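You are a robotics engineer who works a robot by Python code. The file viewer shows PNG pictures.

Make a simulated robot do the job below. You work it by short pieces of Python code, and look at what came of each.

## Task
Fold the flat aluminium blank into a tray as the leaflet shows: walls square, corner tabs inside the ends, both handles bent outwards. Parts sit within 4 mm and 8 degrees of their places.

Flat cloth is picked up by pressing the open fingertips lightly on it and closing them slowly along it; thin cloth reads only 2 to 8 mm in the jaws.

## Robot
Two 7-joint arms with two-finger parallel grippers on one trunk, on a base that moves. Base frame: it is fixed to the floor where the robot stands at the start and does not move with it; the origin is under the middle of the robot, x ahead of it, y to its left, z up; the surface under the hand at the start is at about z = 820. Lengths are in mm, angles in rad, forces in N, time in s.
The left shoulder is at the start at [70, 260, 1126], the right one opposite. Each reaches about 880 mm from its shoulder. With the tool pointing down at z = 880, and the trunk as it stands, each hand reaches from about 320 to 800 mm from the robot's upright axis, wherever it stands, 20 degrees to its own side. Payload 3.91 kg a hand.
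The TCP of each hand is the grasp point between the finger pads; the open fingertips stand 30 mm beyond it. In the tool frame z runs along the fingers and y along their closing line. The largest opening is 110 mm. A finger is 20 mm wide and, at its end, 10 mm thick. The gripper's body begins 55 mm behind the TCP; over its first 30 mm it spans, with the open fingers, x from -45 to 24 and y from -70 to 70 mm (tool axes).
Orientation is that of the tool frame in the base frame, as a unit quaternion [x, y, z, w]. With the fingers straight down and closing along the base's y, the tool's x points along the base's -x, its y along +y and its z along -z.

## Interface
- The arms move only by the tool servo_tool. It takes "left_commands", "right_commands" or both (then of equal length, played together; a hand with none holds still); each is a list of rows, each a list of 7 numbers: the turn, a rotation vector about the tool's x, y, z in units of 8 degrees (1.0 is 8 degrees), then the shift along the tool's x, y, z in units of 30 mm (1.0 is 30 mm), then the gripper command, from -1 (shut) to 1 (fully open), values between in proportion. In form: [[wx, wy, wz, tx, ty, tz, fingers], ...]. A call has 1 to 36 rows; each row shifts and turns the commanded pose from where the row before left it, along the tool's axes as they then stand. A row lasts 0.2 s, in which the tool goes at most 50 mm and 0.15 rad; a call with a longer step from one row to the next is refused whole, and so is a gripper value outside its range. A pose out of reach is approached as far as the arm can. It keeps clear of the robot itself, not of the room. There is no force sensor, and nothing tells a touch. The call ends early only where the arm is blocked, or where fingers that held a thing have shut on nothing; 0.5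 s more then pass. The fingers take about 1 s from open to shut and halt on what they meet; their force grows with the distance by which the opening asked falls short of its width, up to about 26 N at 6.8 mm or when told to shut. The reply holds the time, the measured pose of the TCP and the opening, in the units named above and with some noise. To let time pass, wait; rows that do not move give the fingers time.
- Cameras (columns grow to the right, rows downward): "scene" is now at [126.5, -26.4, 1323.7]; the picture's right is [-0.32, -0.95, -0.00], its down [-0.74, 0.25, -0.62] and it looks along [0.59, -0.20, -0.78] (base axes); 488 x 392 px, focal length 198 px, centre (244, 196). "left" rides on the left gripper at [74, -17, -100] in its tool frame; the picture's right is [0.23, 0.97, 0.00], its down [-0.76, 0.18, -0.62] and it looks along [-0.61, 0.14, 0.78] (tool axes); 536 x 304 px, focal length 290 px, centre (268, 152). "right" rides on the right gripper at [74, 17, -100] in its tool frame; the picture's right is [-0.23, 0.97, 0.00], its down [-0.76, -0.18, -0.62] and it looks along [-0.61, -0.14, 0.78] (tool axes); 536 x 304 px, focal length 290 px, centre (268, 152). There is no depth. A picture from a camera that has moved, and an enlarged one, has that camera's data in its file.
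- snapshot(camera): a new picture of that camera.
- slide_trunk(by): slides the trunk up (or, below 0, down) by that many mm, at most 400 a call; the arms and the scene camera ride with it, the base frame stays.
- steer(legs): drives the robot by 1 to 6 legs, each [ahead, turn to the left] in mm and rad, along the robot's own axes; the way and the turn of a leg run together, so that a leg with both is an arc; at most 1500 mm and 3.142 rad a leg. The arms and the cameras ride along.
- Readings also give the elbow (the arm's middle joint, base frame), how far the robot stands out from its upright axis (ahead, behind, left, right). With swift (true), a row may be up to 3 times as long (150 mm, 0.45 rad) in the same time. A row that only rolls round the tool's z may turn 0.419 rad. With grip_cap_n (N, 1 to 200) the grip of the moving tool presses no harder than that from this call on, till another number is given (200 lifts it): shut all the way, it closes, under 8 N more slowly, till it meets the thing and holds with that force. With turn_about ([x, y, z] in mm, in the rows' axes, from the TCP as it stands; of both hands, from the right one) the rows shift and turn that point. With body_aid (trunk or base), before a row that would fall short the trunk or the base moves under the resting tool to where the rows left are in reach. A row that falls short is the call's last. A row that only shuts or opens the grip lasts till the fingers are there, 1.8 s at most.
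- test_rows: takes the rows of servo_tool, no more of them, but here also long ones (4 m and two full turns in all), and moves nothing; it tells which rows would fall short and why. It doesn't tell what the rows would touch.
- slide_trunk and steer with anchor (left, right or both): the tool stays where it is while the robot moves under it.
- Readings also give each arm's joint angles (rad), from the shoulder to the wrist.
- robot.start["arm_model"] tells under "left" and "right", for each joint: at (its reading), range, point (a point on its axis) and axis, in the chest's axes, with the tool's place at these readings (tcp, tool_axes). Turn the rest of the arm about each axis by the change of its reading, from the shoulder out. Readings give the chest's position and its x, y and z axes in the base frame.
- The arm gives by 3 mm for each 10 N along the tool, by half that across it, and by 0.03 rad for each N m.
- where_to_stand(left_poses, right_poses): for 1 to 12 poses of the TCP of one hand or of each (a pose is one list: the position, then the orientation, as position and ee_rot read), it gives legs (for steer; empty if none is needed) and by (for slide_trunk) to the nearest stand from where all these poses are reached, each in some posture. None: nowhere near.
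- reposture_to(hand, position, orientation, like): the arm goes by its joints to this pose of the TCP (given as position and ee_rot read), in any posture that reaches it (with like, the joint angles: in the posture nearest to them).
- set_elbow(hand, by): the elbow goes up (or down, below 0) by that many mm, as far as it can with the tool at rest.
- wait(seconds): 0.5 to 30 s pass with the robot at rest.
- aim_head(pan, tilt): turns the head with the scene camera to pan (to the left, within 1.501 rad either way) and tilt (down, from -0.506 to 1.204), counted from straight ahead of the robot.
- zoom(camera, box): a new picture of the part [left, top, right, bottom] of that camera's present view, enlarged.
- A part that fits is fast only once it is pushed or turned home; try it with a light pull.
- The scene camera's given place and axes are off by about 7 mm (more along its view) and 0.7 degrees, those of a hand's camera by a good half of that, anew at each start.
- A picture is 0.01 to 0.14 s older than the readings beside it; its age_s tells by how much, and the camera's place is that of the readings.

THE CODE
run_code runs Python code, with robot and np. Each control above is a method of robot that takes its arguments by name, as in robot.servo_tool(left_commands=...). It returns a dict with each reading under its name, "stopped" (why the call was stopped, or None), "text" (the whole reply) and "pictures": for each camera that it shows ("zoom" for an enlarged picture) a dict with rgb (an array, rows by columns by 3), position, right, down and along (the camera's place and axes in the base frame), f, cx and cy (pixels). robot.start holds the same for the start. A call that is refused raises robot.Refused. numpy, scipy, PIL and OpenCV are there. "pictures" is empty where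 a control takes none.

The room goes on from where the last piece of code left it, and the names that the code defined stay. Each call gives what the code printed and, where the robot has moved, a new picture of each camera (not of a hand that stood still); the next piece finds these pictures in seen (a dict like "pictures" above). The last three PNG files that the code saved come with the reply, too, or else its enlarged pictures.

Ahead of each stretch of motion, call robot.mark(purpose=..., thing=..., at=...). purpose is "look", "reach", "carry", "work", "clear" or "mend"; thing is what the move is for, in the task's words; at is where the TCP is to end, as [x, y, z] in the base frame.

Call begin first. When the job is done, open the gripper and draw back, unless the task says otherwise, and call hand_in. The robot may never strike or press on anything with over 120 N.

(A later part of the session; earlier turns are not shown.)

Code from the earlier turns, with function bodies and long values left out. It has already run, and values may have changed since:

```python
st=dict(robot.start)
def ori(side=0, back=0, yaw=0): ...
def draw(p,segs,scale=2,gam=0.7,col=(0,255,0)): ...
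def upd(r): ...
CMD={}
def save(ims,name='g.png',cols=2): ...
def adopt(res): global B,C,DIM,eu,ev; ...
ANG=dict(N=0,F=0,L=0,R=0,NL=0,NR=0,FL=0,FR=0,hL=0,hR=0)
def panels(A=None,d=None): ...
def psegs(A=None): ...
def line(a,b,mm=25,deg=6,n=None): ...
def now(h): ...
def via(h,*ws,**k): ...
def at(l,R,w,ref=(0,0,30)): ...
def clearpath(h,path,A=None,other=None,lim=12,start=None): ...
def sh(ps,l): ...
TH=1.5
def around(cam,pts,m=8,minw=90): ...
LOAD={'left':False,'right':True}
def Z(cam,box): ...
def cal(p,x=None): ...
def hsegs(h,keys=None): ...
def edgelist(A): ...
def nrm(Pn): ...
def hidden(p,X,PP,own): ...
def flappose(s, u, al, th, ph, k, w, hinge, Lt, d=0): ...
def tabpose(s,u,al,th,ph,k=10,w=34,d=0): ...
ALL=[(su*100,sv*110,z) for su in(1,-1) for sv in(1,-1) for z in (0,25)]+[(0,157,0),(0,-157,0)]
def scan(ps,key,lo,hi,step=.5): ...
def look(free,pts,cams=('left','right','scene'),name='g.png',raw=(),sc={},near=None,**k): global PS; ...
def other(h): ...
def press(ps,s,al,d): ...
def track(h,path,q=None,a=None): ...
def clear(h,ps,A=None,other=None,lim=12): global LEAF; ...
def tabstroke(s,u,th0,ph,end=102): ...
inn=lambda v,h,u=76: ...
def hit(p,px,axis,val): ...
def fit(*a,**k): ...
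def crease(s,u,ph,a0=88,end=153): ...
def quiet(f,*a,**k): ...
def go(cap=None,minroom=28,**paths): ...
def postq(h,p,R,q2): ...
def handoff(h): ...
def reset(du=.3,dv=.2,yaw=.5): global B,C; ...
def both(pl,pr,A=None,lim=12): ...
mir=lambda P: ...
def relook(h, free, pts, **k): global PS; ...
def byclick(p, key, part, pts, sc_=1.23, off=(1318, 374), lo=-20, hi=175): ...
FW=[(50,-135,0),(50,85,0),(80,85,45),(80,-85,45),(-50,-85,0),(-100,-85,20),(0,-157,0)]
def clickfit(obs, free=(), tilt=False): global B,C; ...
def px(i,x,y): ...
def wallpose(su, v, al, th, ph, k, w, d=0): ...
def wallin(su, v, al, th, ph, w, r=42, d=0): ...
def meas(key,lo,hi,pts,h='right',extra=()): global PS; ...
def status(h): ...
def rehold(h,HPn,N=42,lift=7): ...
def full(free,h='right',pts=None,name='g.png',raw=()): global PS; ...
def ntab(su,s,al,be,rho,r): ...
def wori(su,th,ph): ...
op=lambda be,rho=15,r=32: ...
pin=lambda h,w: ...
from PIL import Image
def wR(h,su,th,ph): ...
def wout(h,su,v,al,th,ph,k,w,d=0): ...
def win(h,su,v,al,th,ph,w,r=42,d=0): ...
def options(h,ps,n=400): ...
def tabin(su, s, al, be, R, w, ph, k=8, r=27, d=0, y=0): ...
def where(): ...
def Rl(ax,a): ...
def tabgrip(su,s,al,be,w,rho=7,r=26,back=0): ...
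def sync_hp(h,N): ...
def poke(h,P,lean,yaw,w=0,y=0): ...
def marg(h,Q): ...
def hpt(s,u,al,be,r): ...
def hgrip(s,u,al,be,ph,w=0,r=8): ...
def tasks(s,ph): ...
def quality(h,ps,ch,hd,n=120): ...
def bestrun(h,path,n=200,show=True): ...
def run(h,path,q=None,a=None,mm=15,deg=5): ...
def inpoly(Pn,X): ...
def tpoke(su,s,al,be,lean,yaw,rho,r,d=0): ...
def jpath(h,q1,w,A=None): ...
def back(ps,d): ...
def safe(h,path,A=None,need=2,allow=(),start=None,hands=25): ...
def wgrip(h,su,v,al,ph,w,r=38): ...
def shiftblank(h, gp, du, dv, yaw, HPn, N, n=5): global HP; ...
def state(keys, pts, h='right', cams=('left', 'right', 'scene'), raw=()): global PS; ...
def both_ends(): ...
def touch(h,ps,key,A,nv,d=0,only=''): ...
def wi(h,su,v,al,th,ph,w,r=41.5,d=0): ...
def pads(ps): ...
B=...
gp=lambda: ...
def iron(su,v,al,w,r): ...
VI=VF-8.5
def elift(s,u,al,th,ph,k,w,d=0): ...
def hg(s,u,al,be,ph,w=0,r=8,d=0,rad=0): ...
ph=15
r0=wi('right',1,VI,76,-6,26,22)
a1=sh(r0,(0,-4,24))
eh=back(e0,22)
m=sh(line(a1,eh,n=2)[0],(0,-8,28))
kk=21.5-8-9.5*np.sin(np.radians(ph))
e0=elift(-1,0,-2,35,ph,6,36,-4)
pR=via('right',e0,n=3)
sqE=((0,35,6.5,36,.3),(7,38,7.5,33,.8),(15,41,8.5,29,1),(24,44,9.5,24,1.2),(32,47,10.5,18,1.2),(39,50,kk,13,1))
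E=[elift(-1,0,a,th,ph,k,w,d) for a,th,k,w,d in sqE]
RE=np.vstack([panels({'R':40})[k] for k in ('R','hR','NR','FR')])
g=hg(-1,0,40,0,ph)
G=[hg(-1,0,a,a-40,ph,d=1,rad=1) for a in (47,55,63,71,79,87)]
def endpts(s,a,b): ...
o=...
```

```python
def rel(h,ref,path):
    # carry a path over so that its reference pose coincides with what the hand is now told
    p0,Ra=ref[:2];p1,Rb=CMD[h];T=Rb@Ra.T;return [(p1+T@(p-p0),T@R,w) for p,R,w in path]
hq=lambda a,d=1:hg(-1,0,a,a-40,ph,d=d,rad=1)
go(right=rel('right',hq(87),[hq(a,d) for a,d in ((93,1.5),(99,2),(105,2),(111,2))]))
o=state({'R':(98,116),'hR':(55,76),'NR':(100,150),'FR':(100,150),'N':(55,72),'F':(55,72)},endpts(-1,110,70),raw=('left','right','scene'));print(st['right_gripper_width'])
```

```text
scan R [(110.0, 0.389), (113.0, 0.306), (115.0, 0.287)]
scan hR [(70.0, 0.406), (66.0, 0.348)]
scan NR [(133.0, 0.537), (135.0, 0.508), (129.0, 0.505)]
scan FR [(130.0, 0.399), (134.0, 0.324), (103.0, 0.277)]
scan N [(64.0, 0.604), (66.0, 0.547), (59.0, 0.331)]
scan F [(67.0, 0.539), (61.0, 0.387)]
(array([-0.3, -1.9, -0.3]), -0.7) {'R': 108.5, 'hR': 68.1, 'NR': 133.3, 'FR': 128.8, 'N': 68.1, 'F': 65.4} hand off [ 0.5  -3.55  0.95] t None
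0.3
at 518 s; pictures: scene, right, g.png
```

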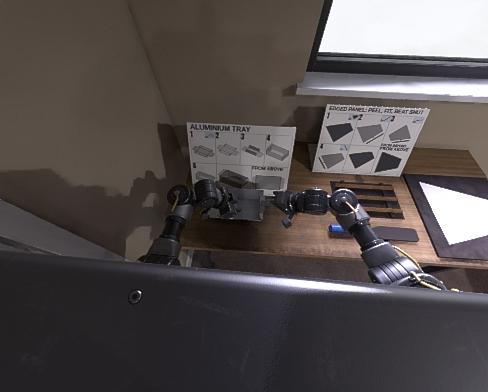

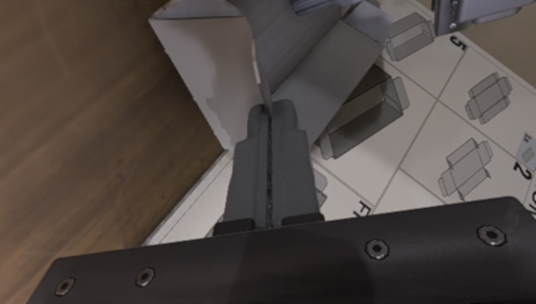

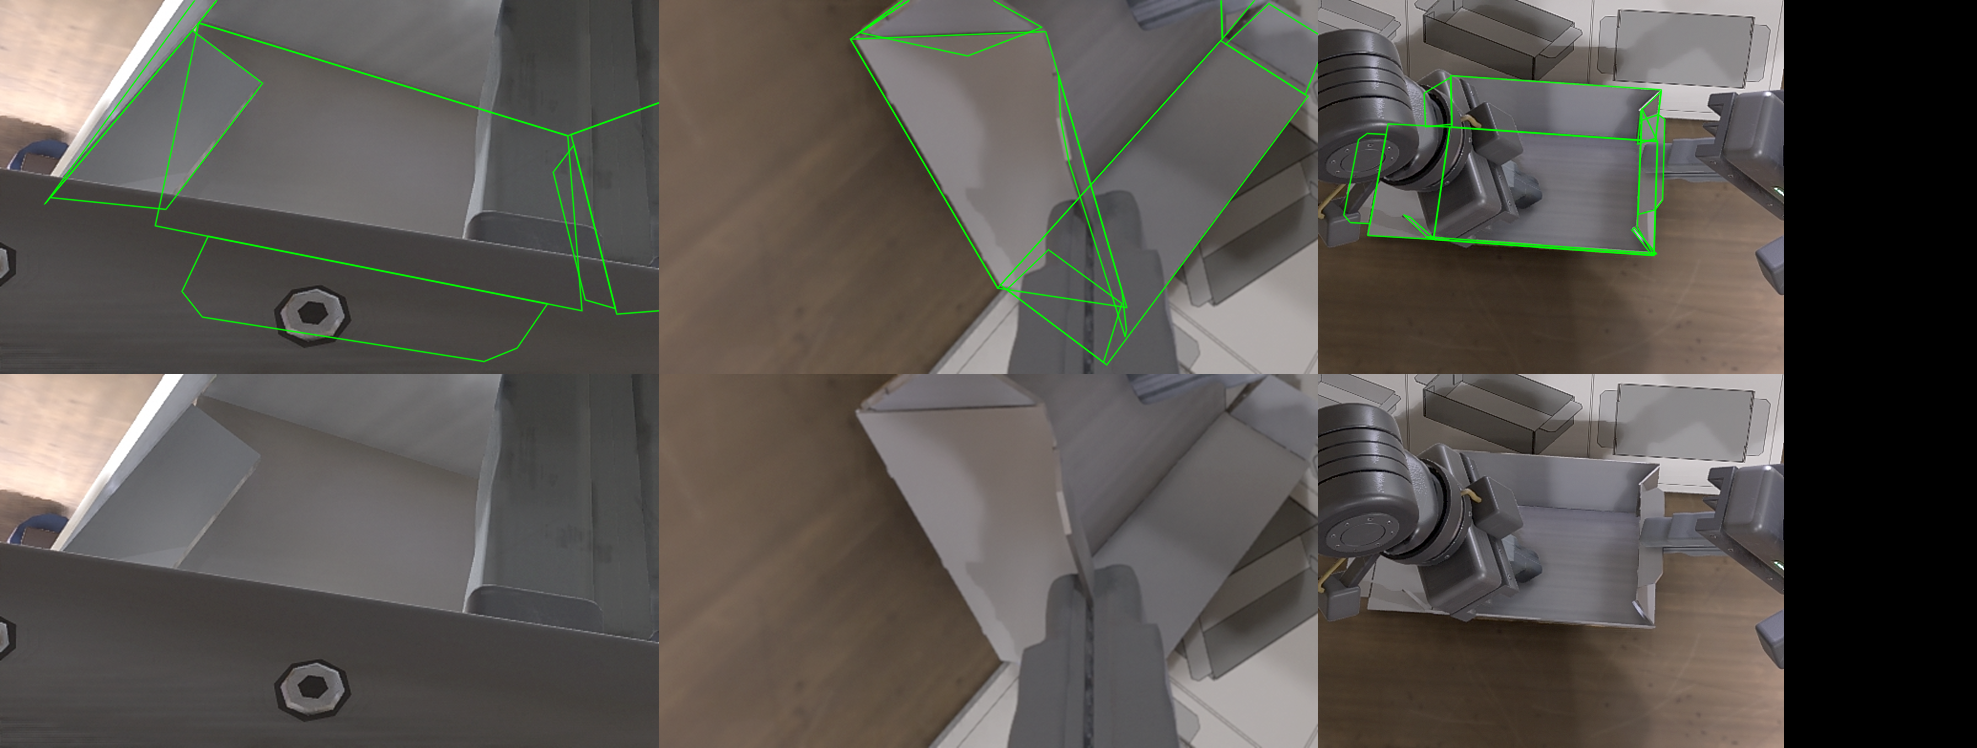

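```python
go(right=rel('right',hq(111,2),[hq(a,d) for a,d in ((118,2.5),(125,2.5),(132,2.5),(139,2.5),(146,2.5))]))
o=state({'R':(136,152),'hR':(94,112),'NR':(148,175),'FR':(148,175),'N':(55,72),'F':(55,72)},endpts(-1,140,100),raw=('left','right','scene'));print(st['right_gripper_width'])
```

```text
scan R [(145.0, 0.579)]
scan hR [(107.0, 0.437), (103.0, 0.356)]
scan NR [(164.0, 0.767), (167.0, 0.662), (161.0, 0.57)]
scan FR [(152.0, 0.06)]
scan N [(63.0, 0.739), (66.0, 0.541), (57.0, 0.432)]
scan F [(60.0, 0.497)]
(array([ 0.2, -0.6, -0.3]), -0.4) {'R': 143.9, 'hR': 108.6, 'NR': 164.2, 'FR': 162.9, 'N': 62.7, 'F': 60.6} hand off [ 0.14 -2.89  2.97] t None
0.2
at 519 s; pictures: scene, right, g.png
```

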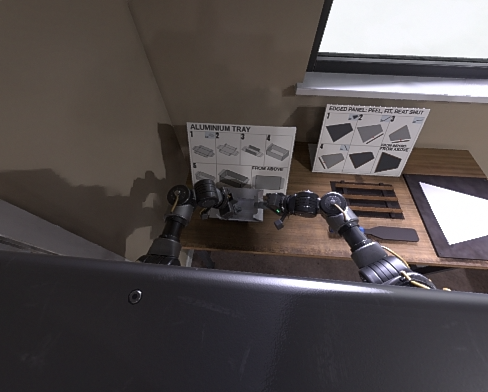

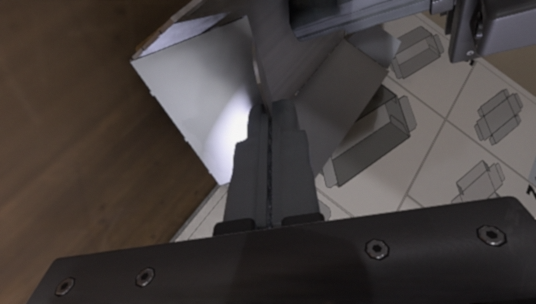

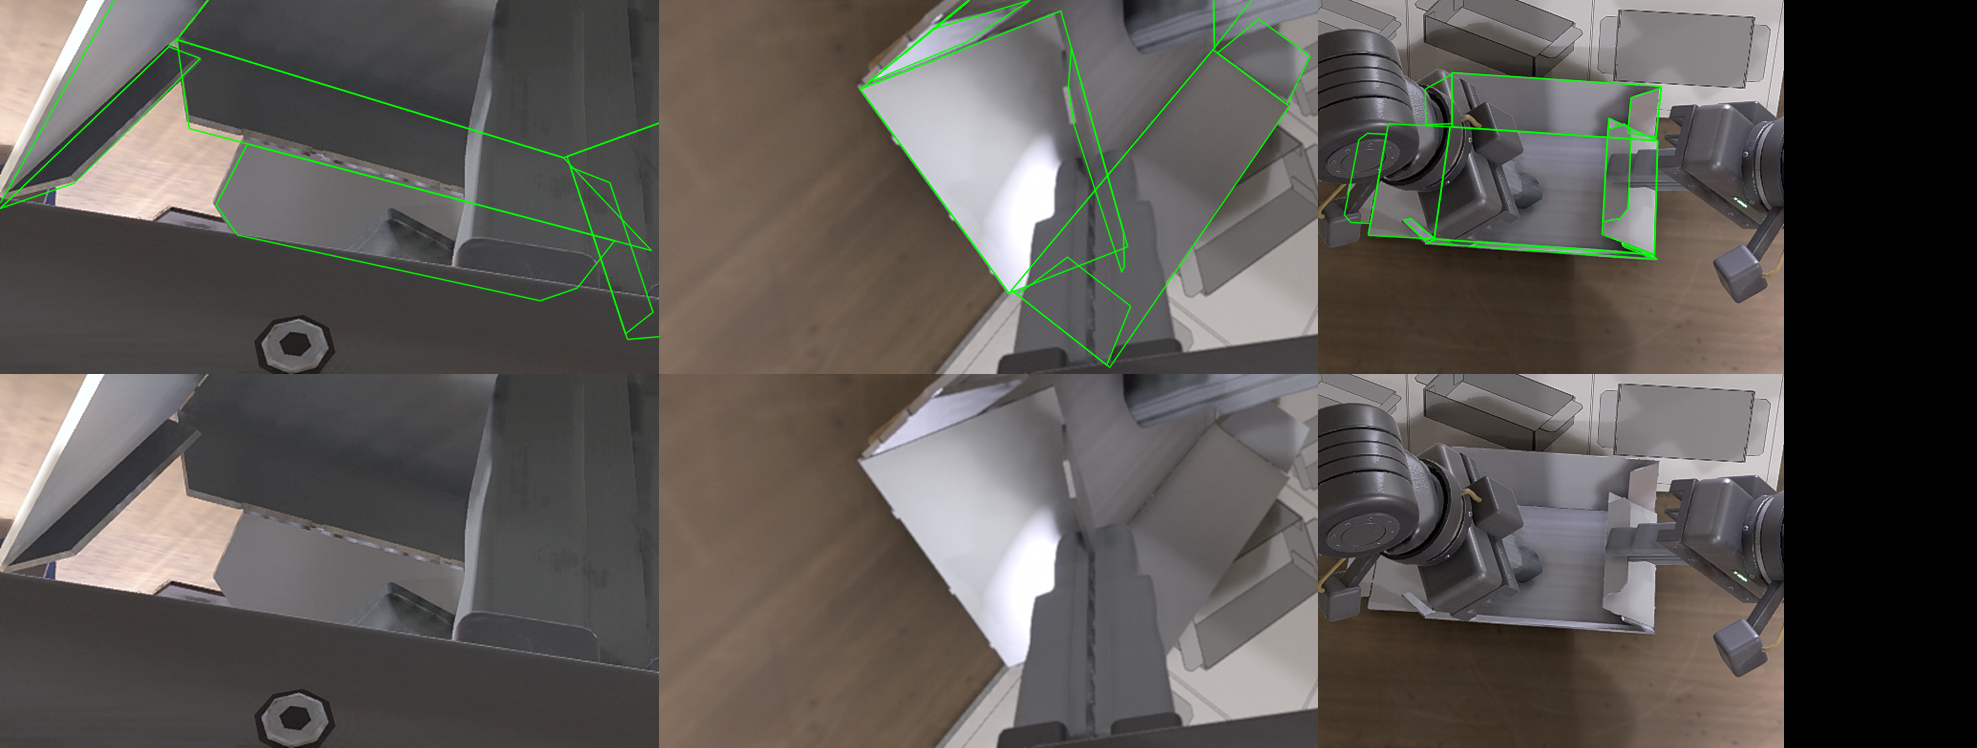

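```python
hq2=lambda a,d=2.5:hg(-1,0,a,106+(a-146)*.6,ph,d=d,rad=1)
go(right=rel('right',hq2(146),[hq2(a) for a in (149.5,153)]))
def corner(s):
    m='RL'[s>0];P=panels();ims=[]
    for cam,k in (('left' if s<0 else 'right','N'),('right' if s<0 else 'left','N'),('scene','F')):
        p=around(cam,P[k+m][1:2],0,82 if cam=='scene' else 90);ims+=[draw(p,[],1.23 if cam!='scene' else .955)]
    for k in 'NF':
        x=P[k+m][1];print(k+m,'corner',x.round(1),'at angle %.1f'%np.degrees(np.arctan2(x[2]+TH/2,abs(x[1])-DIM[1])))
    save([np.array(Image.open('g.png'))[:375],np.hstack([i[:370] for i in ims])],'g.png',1)
o=state({'R':(145,156),'hR':(104,118),'NR':(160,174),'FR':(160,174),'N':(55,68),'F':(55,68)},endpts(-1,140,100));corner(-1)
```

```text
scan R [(151.0, 0.685), (149.0, 0.619)]
scan hR [(116.0, 0.521), (112.0, 0.514)]
scan NR [(168.0, 0.804), (165.0, 0.682), (171.0, 0.63)]
scan FR [(168.0, 0.311)]
scan N [(62.0, 0.739), (65.0, 0.604), (56.0, 0.46)]
scan F [(61.0, 0.522)]
(array([ 0.4, -0.2, -0.3]), -0.5) {'R': 150.9, 'hR': 113.8, 'NR': 166.9, 'FR': 168.2, 'N': 61.5, 'F': 61.6} hand off [-0.04 -3.05  4.13] t None
NR corner [-49.5 -59.   10.3] at angle 156.4
FR corner [ 50.  -58.8  10. ] at angle 157.0
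at 520 s; pictures: scene, right, g.png
```

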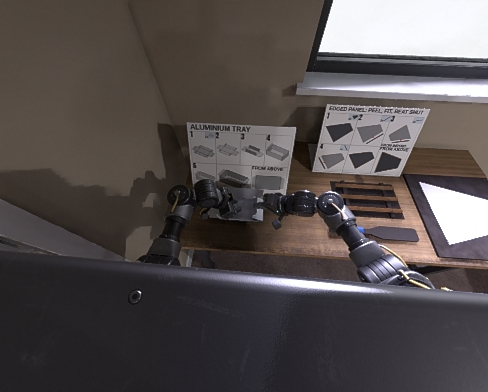

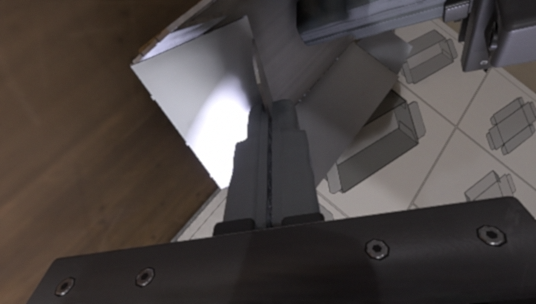

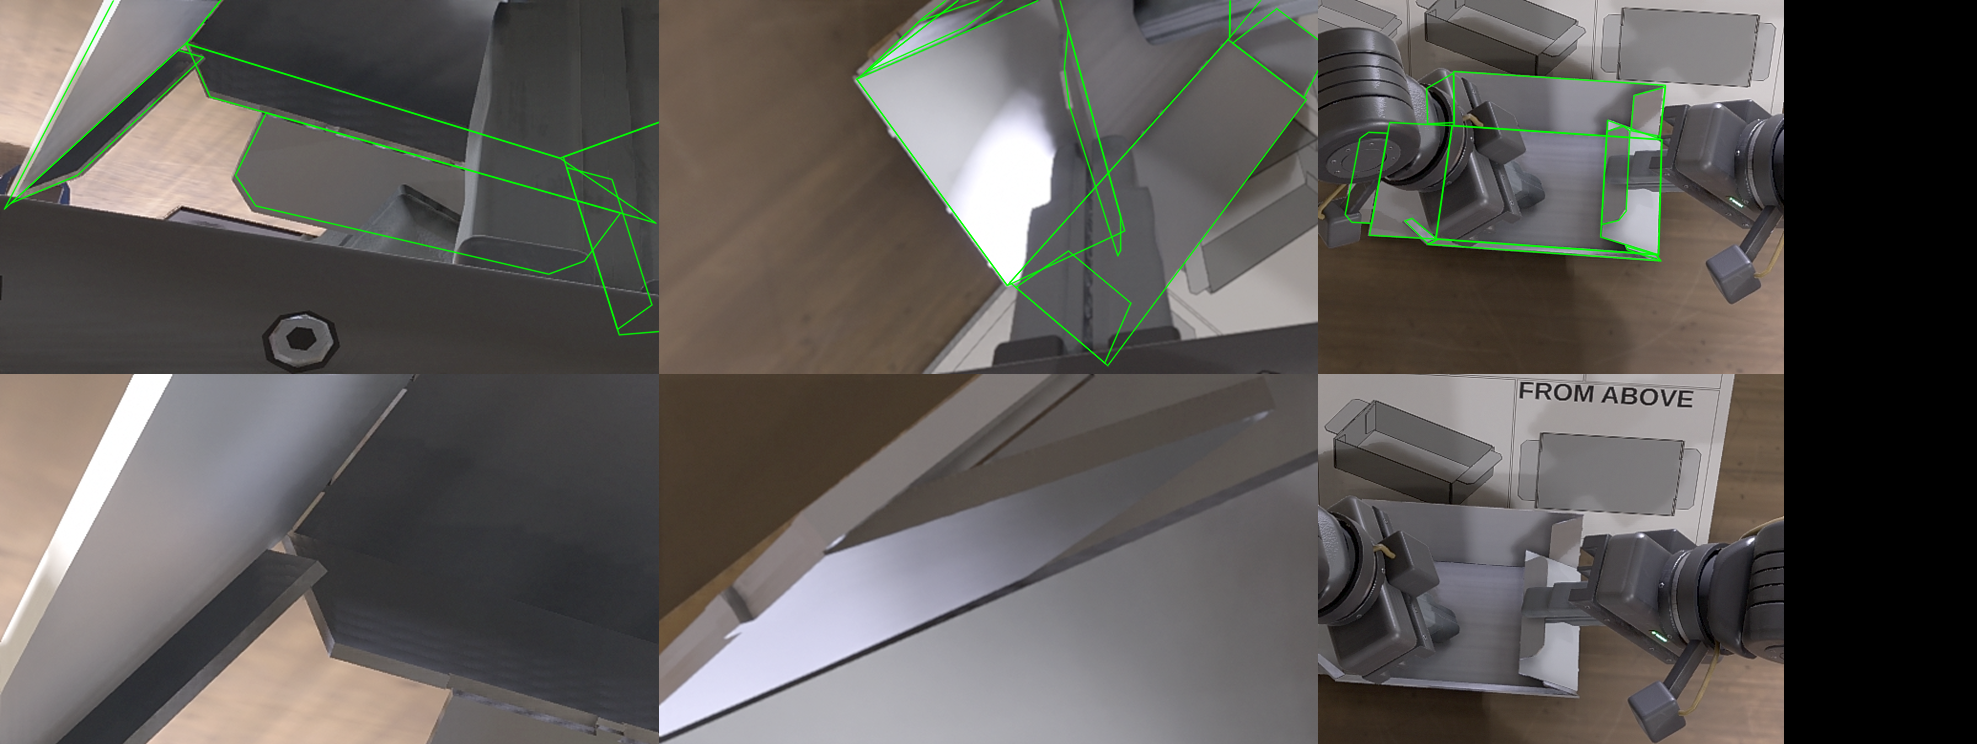

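```python
go(right=rel('right',hq2(153),[hq2(155.3)]));upd(robot.wait(seconds=2))
o=state({'R':(149,159),'hR':(108,122),'NR':(160,174),'FR':(160,174),'N':(55,68),'F':(55,68)},endpts(-1,140,100));corner(-1)
```

```text
scan R [(154.0, 0.642), (156.0, 0.595)]
scan hR [(120.0, 0.618)]
scan NR [(169.0, 0.827), (166.0, 0.773), (172.0, 0.604)]
scan FR [(169.0, 0.307)]
scan N [(61.0, 0.717), (65.0, 0.62)]
scan F [(60.0, 0.456)]
(array([-0.4, -1.5, -0.3]), -0.4) {'R': 156.1, 'hR': 116.0, 'NR': 169.0, 'FR': 172.3, 'N': 61.8, 'F': 61.5} hand off [-0.06 -1.92  1.72] t None
NR corner [-50.2 -58.8   9.9] at angle 157.3
FR corner [ 51.4 -58.6   9.2] at angle 158.7
at 522 s; pictures: scene, right, g.png
```

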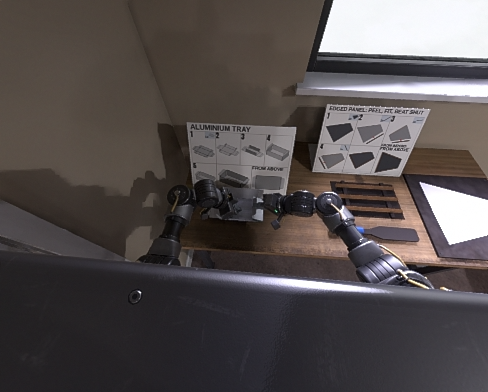

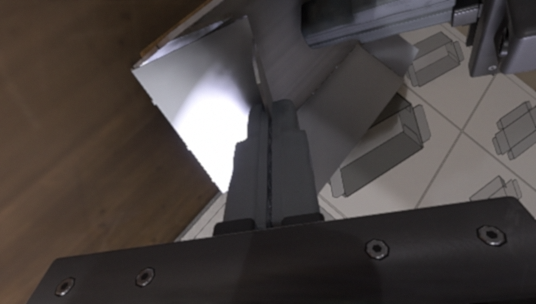

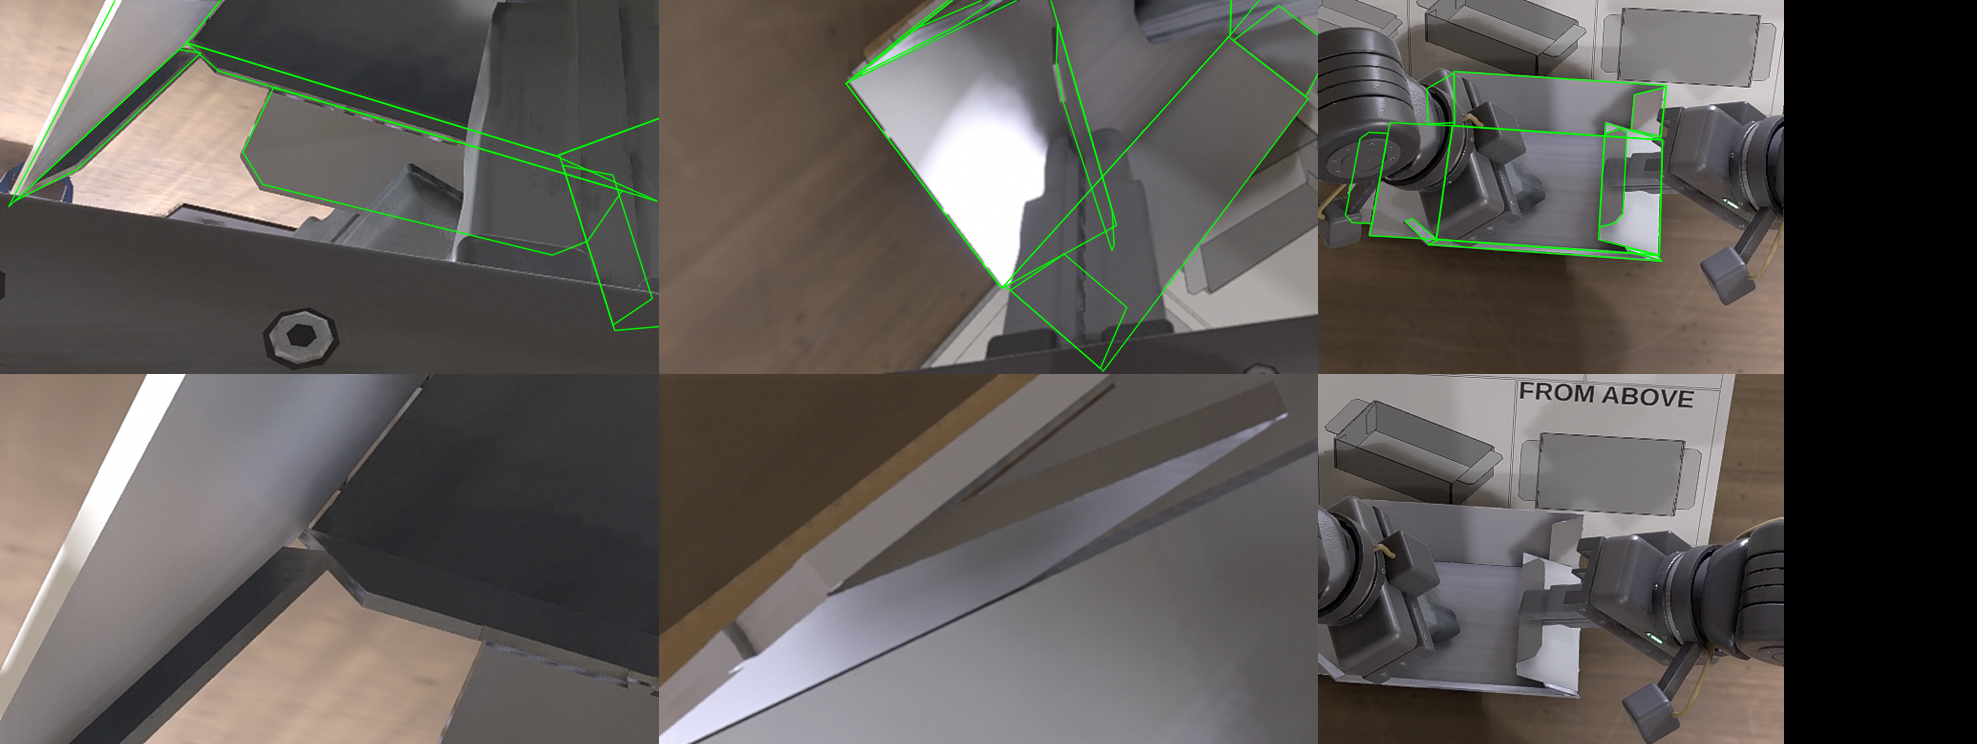

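```python
go(right=rel('right',hq2(155.3),[hq2(151),hq2(146)]));upd(robot.wait(seconds=3))
Rt=[hg(-1,0,a,b,ph,d=d,rad=rad) for a,b,d,rad in ((138,99,2,1),(129,91,1.5,1),(120,84,1,.7),(111,77,.5,.5),(103,71,0,.3),(96,66,0,0),(90,62,0,0))]
go(right=rel('right',hq2(146),Rt))
o=state({'R':(82,98),'hR':(54,70),'NR':(80,110),'FR':(80,110),'N':(60,72),'F':(60,72)},endpts(-1,90,62),raw=('left','right','scene'));print(st['right_gripper_width'])
```

```text
scan R [(91.0, 0.419), (96.0, 0.288)]
scan hR [(62.0, 0.462), (66.0, 0.394), (59.0, 0.378)]
scan NR [(104.0, 0.468), (100.0, 0.441), (108.0, 0.332)]
scan FR [(100.0, 0.272), (104.0, 0.257), (94.0, 0.255)]
scan N [(69.0, 0.607), (66.0, 0.504)]
scan F [(65.0, 0.379)]
(array([ 0.4, -0.2, -0.3]), -0.5) {'R': 90.7, 'hR': 66.8, 'NR': 96.4, 'FR': 97.2, 'N': 68.8, 'F': 67.4} hand off [-0.03  0.13 -1.07] t None
0.2
at 529 s; pictures: scene, right, g.png
```

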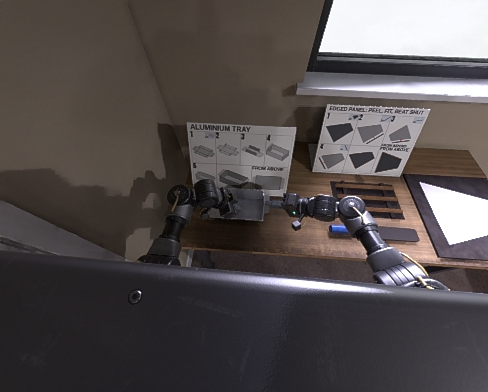

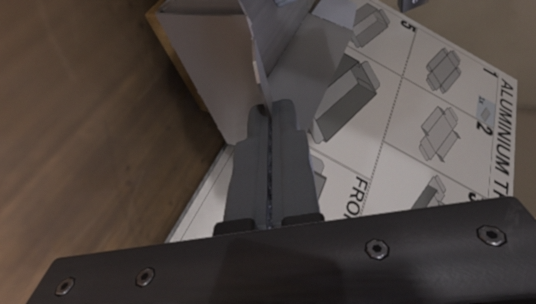

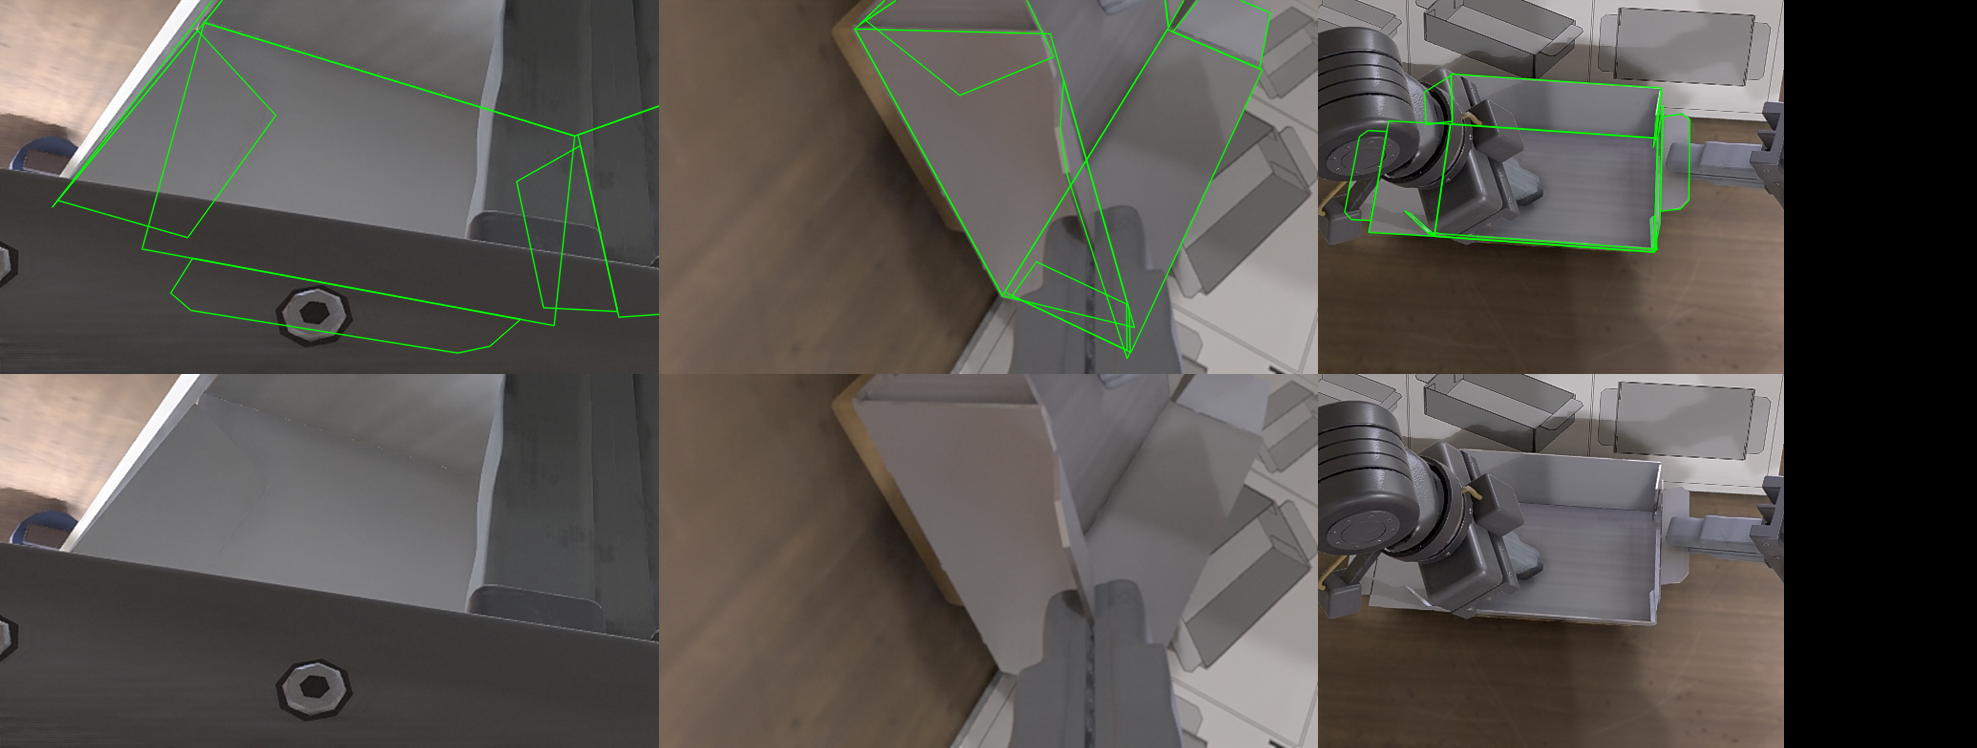

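```python
CMD['right']=(CMD['right'][0]+B@(.5*o),CMD['right'][1])
def pinch(s,xc,hh,w,ph,u=0,th=0): return at((u,s*(DIM[1]+xc),hh),ori(s*th,ph),w,(9.5,0,30))
ANG.update(R=89,hR=63,NR=94,FR=94)
g_=(*CMD['right'],16);a1=back(g_,20)
for phB,thB in ((20,0),(25,0),(30,0),(25,5)):
    hov=pinch(-1,5,70,20,phB,th=thB);m=sh(line(a1,hov,n=2)[0],(0,-6,14))
    pR=[g_,g_]+line(g_,a1,n=2)+line(a1,m,deg=7)+line(m,hov,deg=7)
    print(run('right',pR+[pinch(-1,3,32,10,phB,th=thB)]),clearpath('right',pR,None,other('right'),start=g_))
```

```text
(0.03, 200, array([ 0.94,  0.17, -1.48,  1.45, -1.25, -0.93,  2.64])) {'tip+1:R': 9.8, 'tip+1:hR': 7.4, 'tip-1:R': 9.3, 'tip-1:hR': 5.5, 'body:other': 45}
(0.03, 200, array([ 0.57,  0.17, -0.97,  1.53, -1.09, -1.34,  2.04])) {'tip+1:R': 9.8, 'tip+1:hR': 7.4, 'tip-1:R': 9.3, 'tip-1:hR': 5.5, 'body:other': 44}
(0.4, 200, array([ 0.6 ,  0.24, -1.16,  1.6 , -0.83, -1.34,  1.98])) {'tip+1:R': 9.8, 'tip+1:hR': 7.4, 'tip-1:R': 9.3, 'tip-1:hR': 5.4, 'body:other': 43}
(0.03, 200, array([ 0.57,  0.23, -1.  ,  1.58, -0.99, -1.24,  2.01])) {'tip+1:R': 9.8, 'tip+1:hR': 7.4, 'tip-1:R': 9.3, 'tip-1:hR': 5.6}
at 529 s; pictures: none, as the robot has not moved
```

```python
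phB,thB=31,2
hov=pinch(-1,5,70,20,phB,th=thB);m=sh(line(a1,hov,n=2)[0],(0,-6,14))
pR=[g_,g_]+line(g_,a1,n=2)+line(a1,m,deg=7)+line(m,hov,deg=7)
print(run('right',pR+[pinch(-1,3,32,10,phB,th=thB)]));safe('right',pR,start=g_,need=3,hands=35)
robot.mark(purpose='reach',thing='right handle',at=hov[0].tolist())
go(right=pR);LOAD['right']=False
o=state({'R':(82,96),'hR':(56,72),'NR':(84,104),'FR':(84,104),'N':(62,72),'F':(62,72)},endpts(-1,90,62),raw=('left','right','scene'))
```

```text
(0.45, 200, array([ 0.59,  0.28, -1.18,  1.64, -0.68, -1.31,  1.88]))
right {'tip+1:R': 9.8, 'tip+1:hR': 7.4, 'tip-1:R': 9.3, 'tip-1:hR': 5.5}
scan R [(83.0, 0.183), (91.0, 0.102), (88.0, 0.078)]
scan hR [(62.0, 0.222)]
scan NR [(94.0, 0.047)]
scan FR [(89.0, 0.217), (93.0, 0.202), (86.0, 0.16)]
scan N [(68.0, 0.322), (65.0, 0.314)]
scan F [(68.0, 0.498)]
(array([ 1.1, -2. , -0.3]), -0.7) {'R': 85.0, 'hR': 64.5, 'NR': 84.0, 'FR': 93.6, 'N': 66.9, 'F': 64.6} hand off [ 0.14 -0.1   0.3 ] t None
at 532 s; pictures: scene, right, g.png
```

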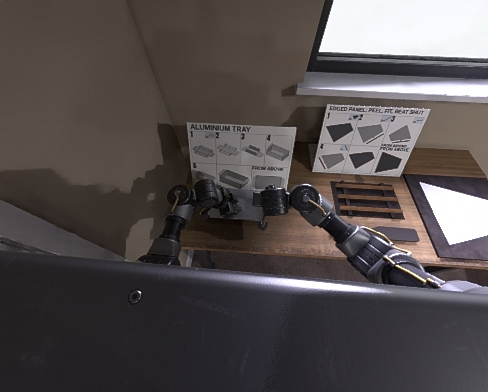

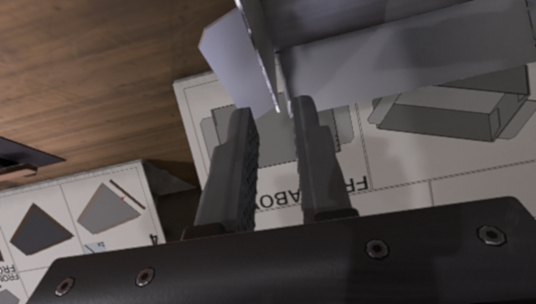

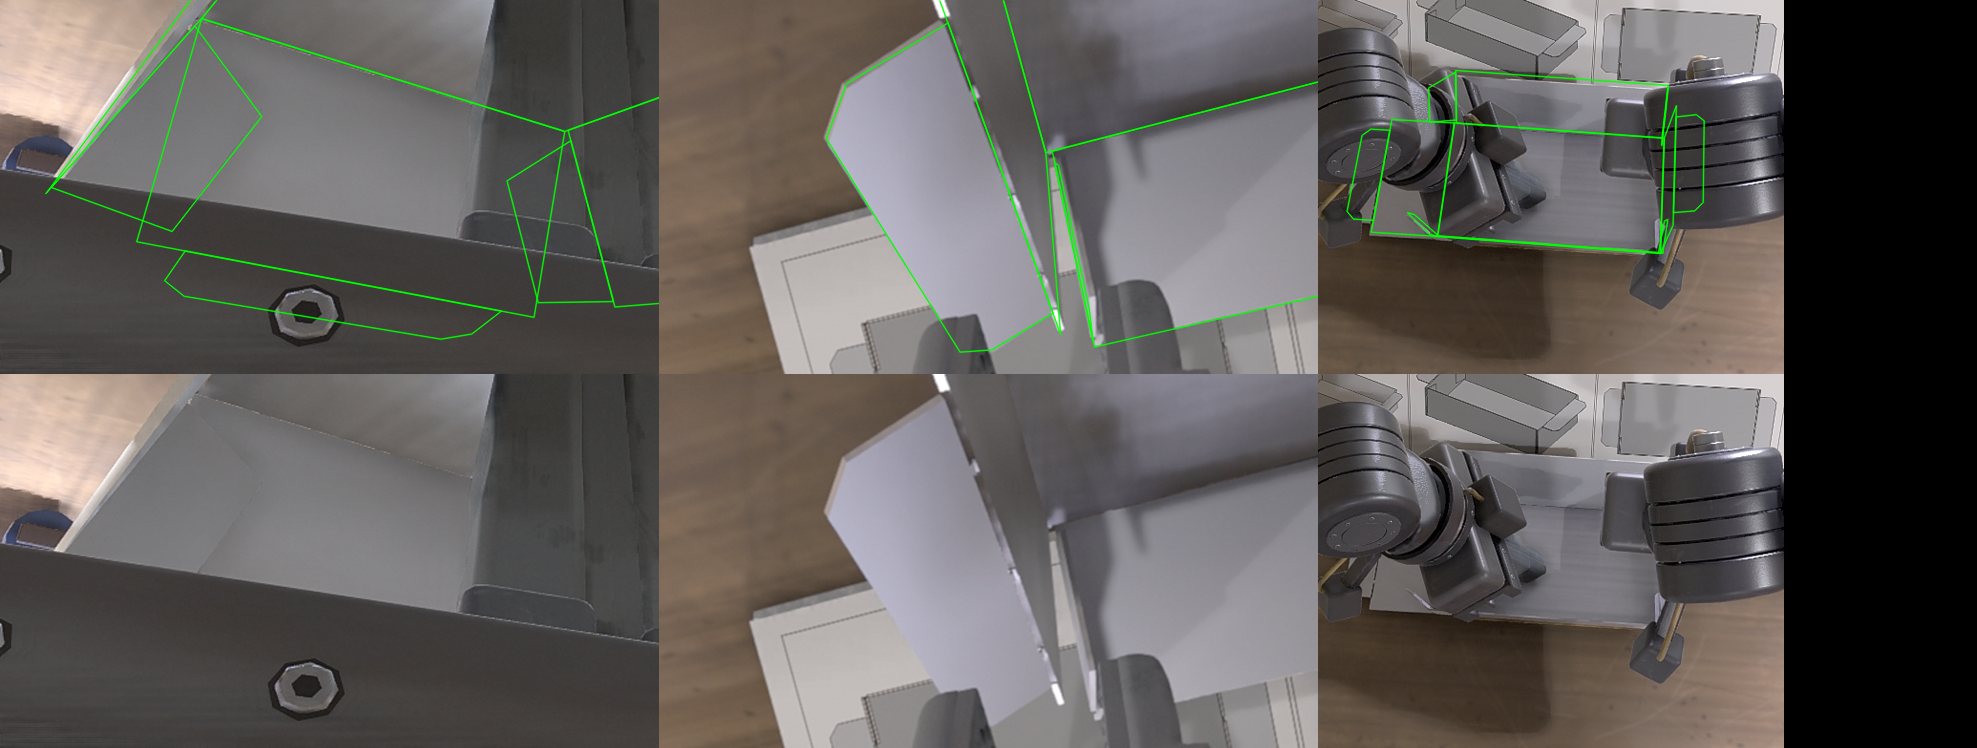

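```python
ANG.update(F=68,N=68.5,NR=93,FR=93,R=86.5)
PS=[around('left',ALL,6,150),Z('right',[150,0,536,219]),Z('right',[180,0,392,120]),around('scene',ALL,6,82)];PS[3]['sig']=.5
quiet(fit,PS,('R','hR','F','N'),rng_mm=(4,3,2));fit(PS,('R','hR','F','N','FR','NR'),rng_mm=(1.5,1,.8));o=handoff('right');print(where())
save([draw(cal(p),psegs(),1.8 if p['cam']!='scene' else 1.4) for p in PS],'g.png',2)
```

```text
fit n=143 rms 0.71 shift [-0.3  -0.46  0.08  0.    0.01  0.09] {'R': '84.9+-0.4', 'hR': '63.3+-1.4', 'F': '68.0+-0.8', 'N': '68.1+-0.5', 'FR': '93.7+-0.5', 'NR': '85.9+-6.2'}
   left 43 [-0.2   0.7   0.44  0.05  0.04  0.12]
   right 44 [ 0.02 -0.12  0.   -0.02 -0.02 -0.06]
   right 42 [-0.   -0.16 -0.   -0.05 -0.01 -0.08]
   scene 14 [ 0.   -0.04  0.05  0.04  0.01 -0.03]
   from start [ 0.4  -1.84 -0.22] -0.85
right true tip - commanded [[-0.03 -0.03 -0.08]
 [-0.   -0.06 -0.04]]
(array([ 0.4, -1.8, -0.3]), -0.8)
at 532 s; pictures: g.png
```

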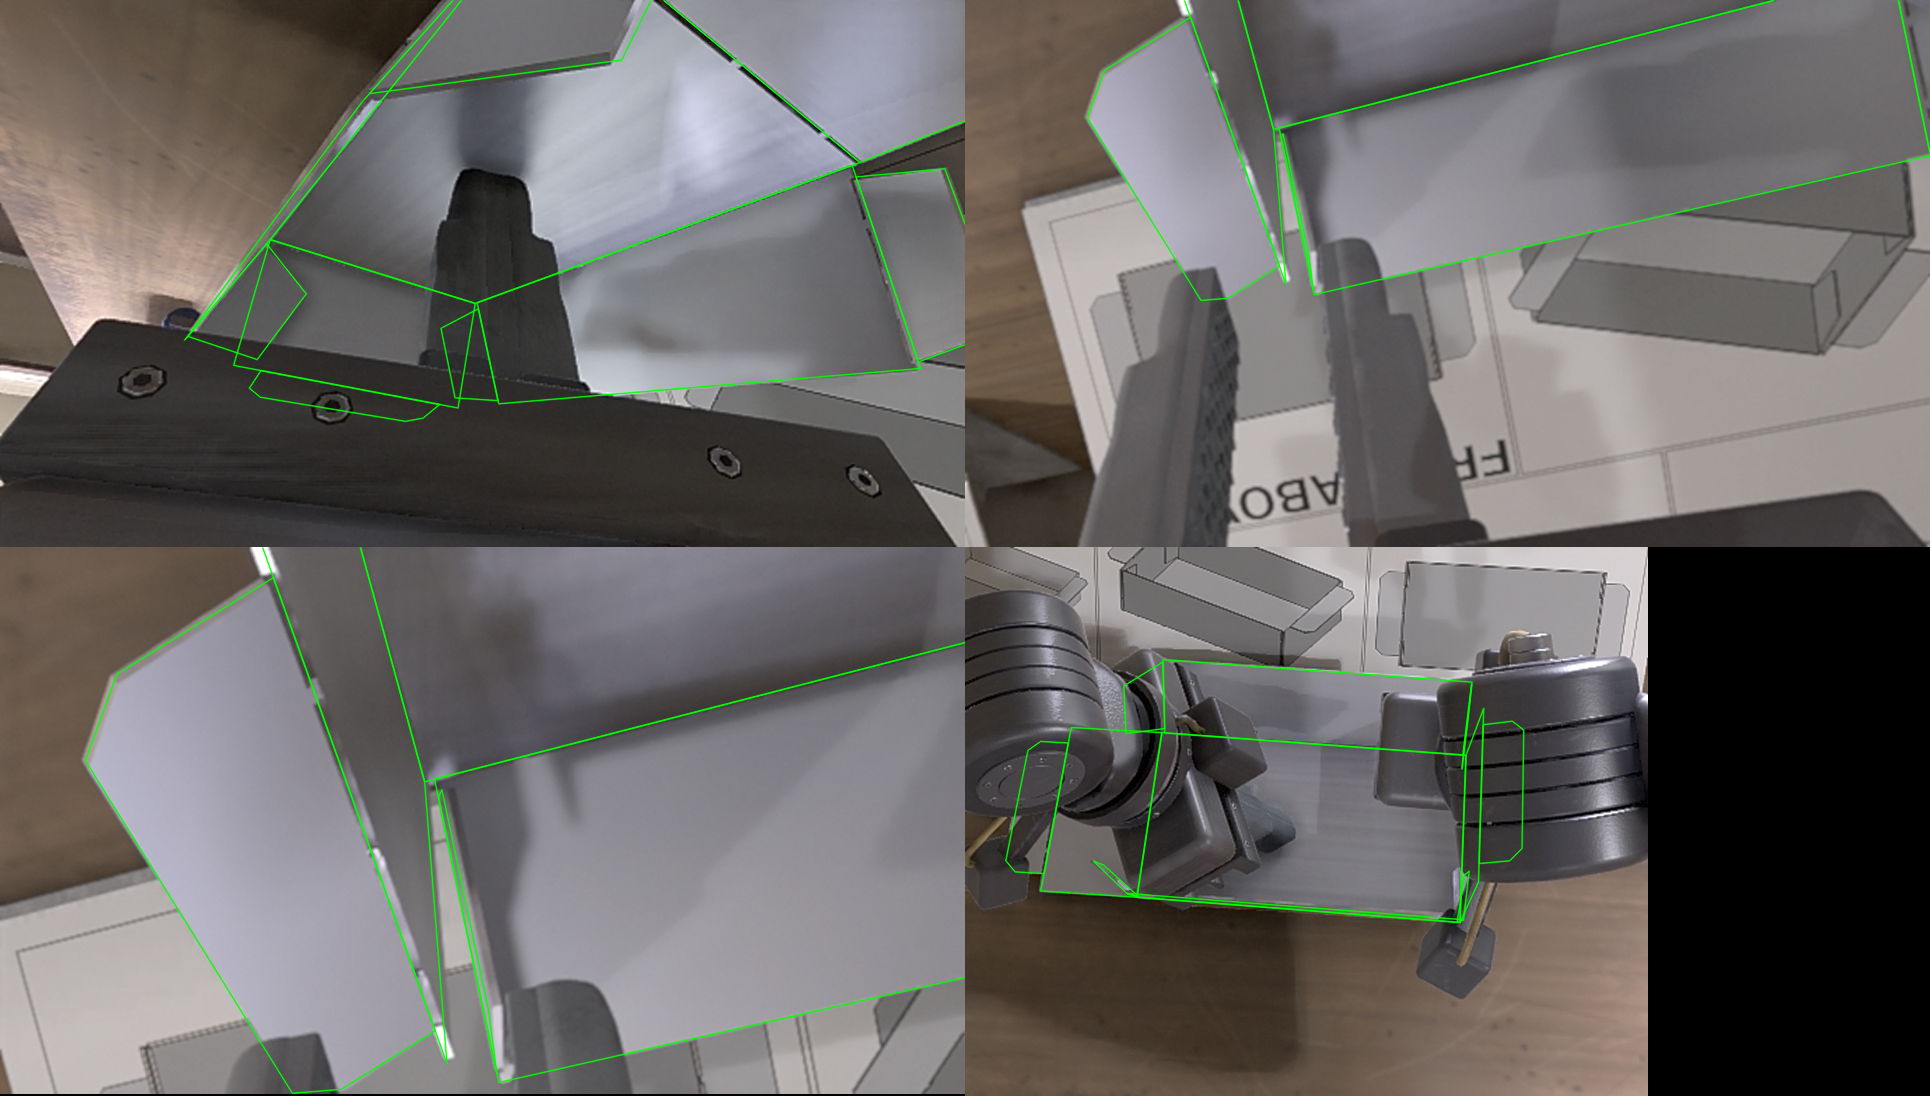

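```python
ANG['NR']=93.7;VF=-40
f0=wout('right',1,VF,68,0,26,7,26,-6);fh=back(f0,22);m=sh(line(now('right'),fh,n=2)[0],(0,-8,6))
pR=via('right',m,fh,deg=8)+line(fh,f0,n=2);print(run('right',pR));safe('right',pR,need=3,hands=35)
FS=[wout('right',1,VF,a,th,26,k,w,d) for a,th,k,w,d in ((70,0,6,26,0),(80,3,5,26,1),(90,6,4,26,1.5),(99,9,4,26,2),(106,11,4,26,2))]
robot.mark(purpose='work',thing='far long wall',at=FS[-1][0].tolist())
go(right=pR+FS);LOAD['right']=True
o=state({'F':(98,112)},FW);im0=np.array(Image.open('g.png'))
```

```text
(0.3, 200, array([ 0.93,  0.13, -1.16,  0.93, -1.11, -0.28,  0.46]))
right {'tip-1:F': 5.5}
scan F [(106.0, 0.62), (108.0, 0.589), (102.0, 0.459)]
(array([ 0.2, -0.8, -0.3]), -0.4) {'F': 107.8} hand off [1.38 1.35 0.25] t None
at 536 s; pictures: scene, right, g.png
```

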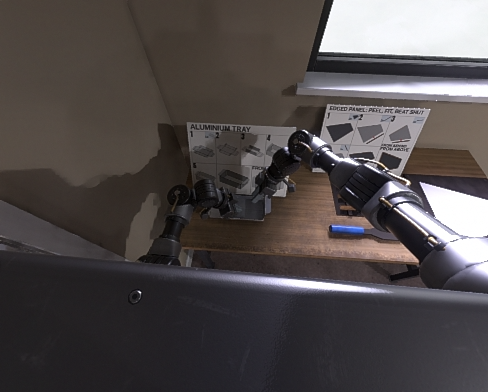

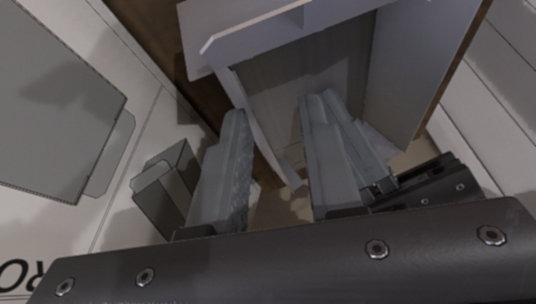

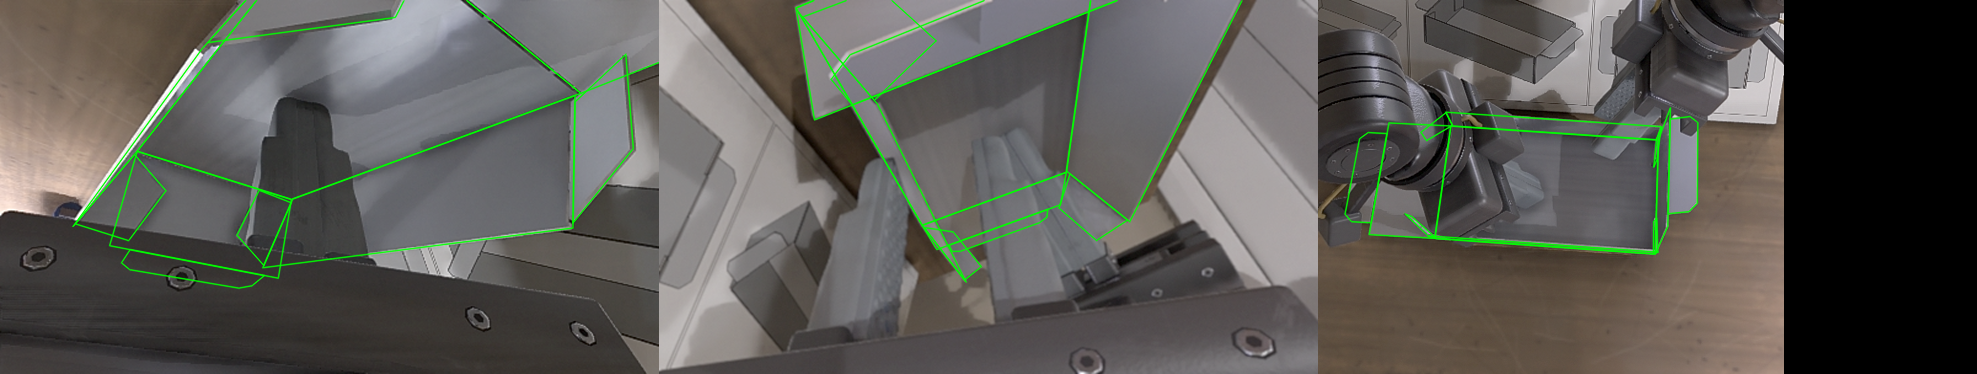

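```python
upd(robot.wait(seconds=5))
FS=[wout('right',1,VF,a,th,26,k,w,d) for a,th,k,w,d in ((101,9,4,28,1),(96,7,4,30,.5),(90,5,4,32,0),(84,3,4,34,0),(78,2,4,36,-.5),(71,0,5,38,-1),(66,-1,5,40,-2))]
go(right=FS);LOAD['right']=False
o=state({'F':(62,98)},FW,raw=('right',))
```

```text
scan F [(88.0, 0.554), (79.0, 0.356), (77.0, 0.354)]
(array([ 2.5, -0.5, -0.3]), -0.9) {'F': 89.8} hand off [ 0.23 -0.17 -0.38] t None
at 544 s; pictures: scene, right, g.png
```

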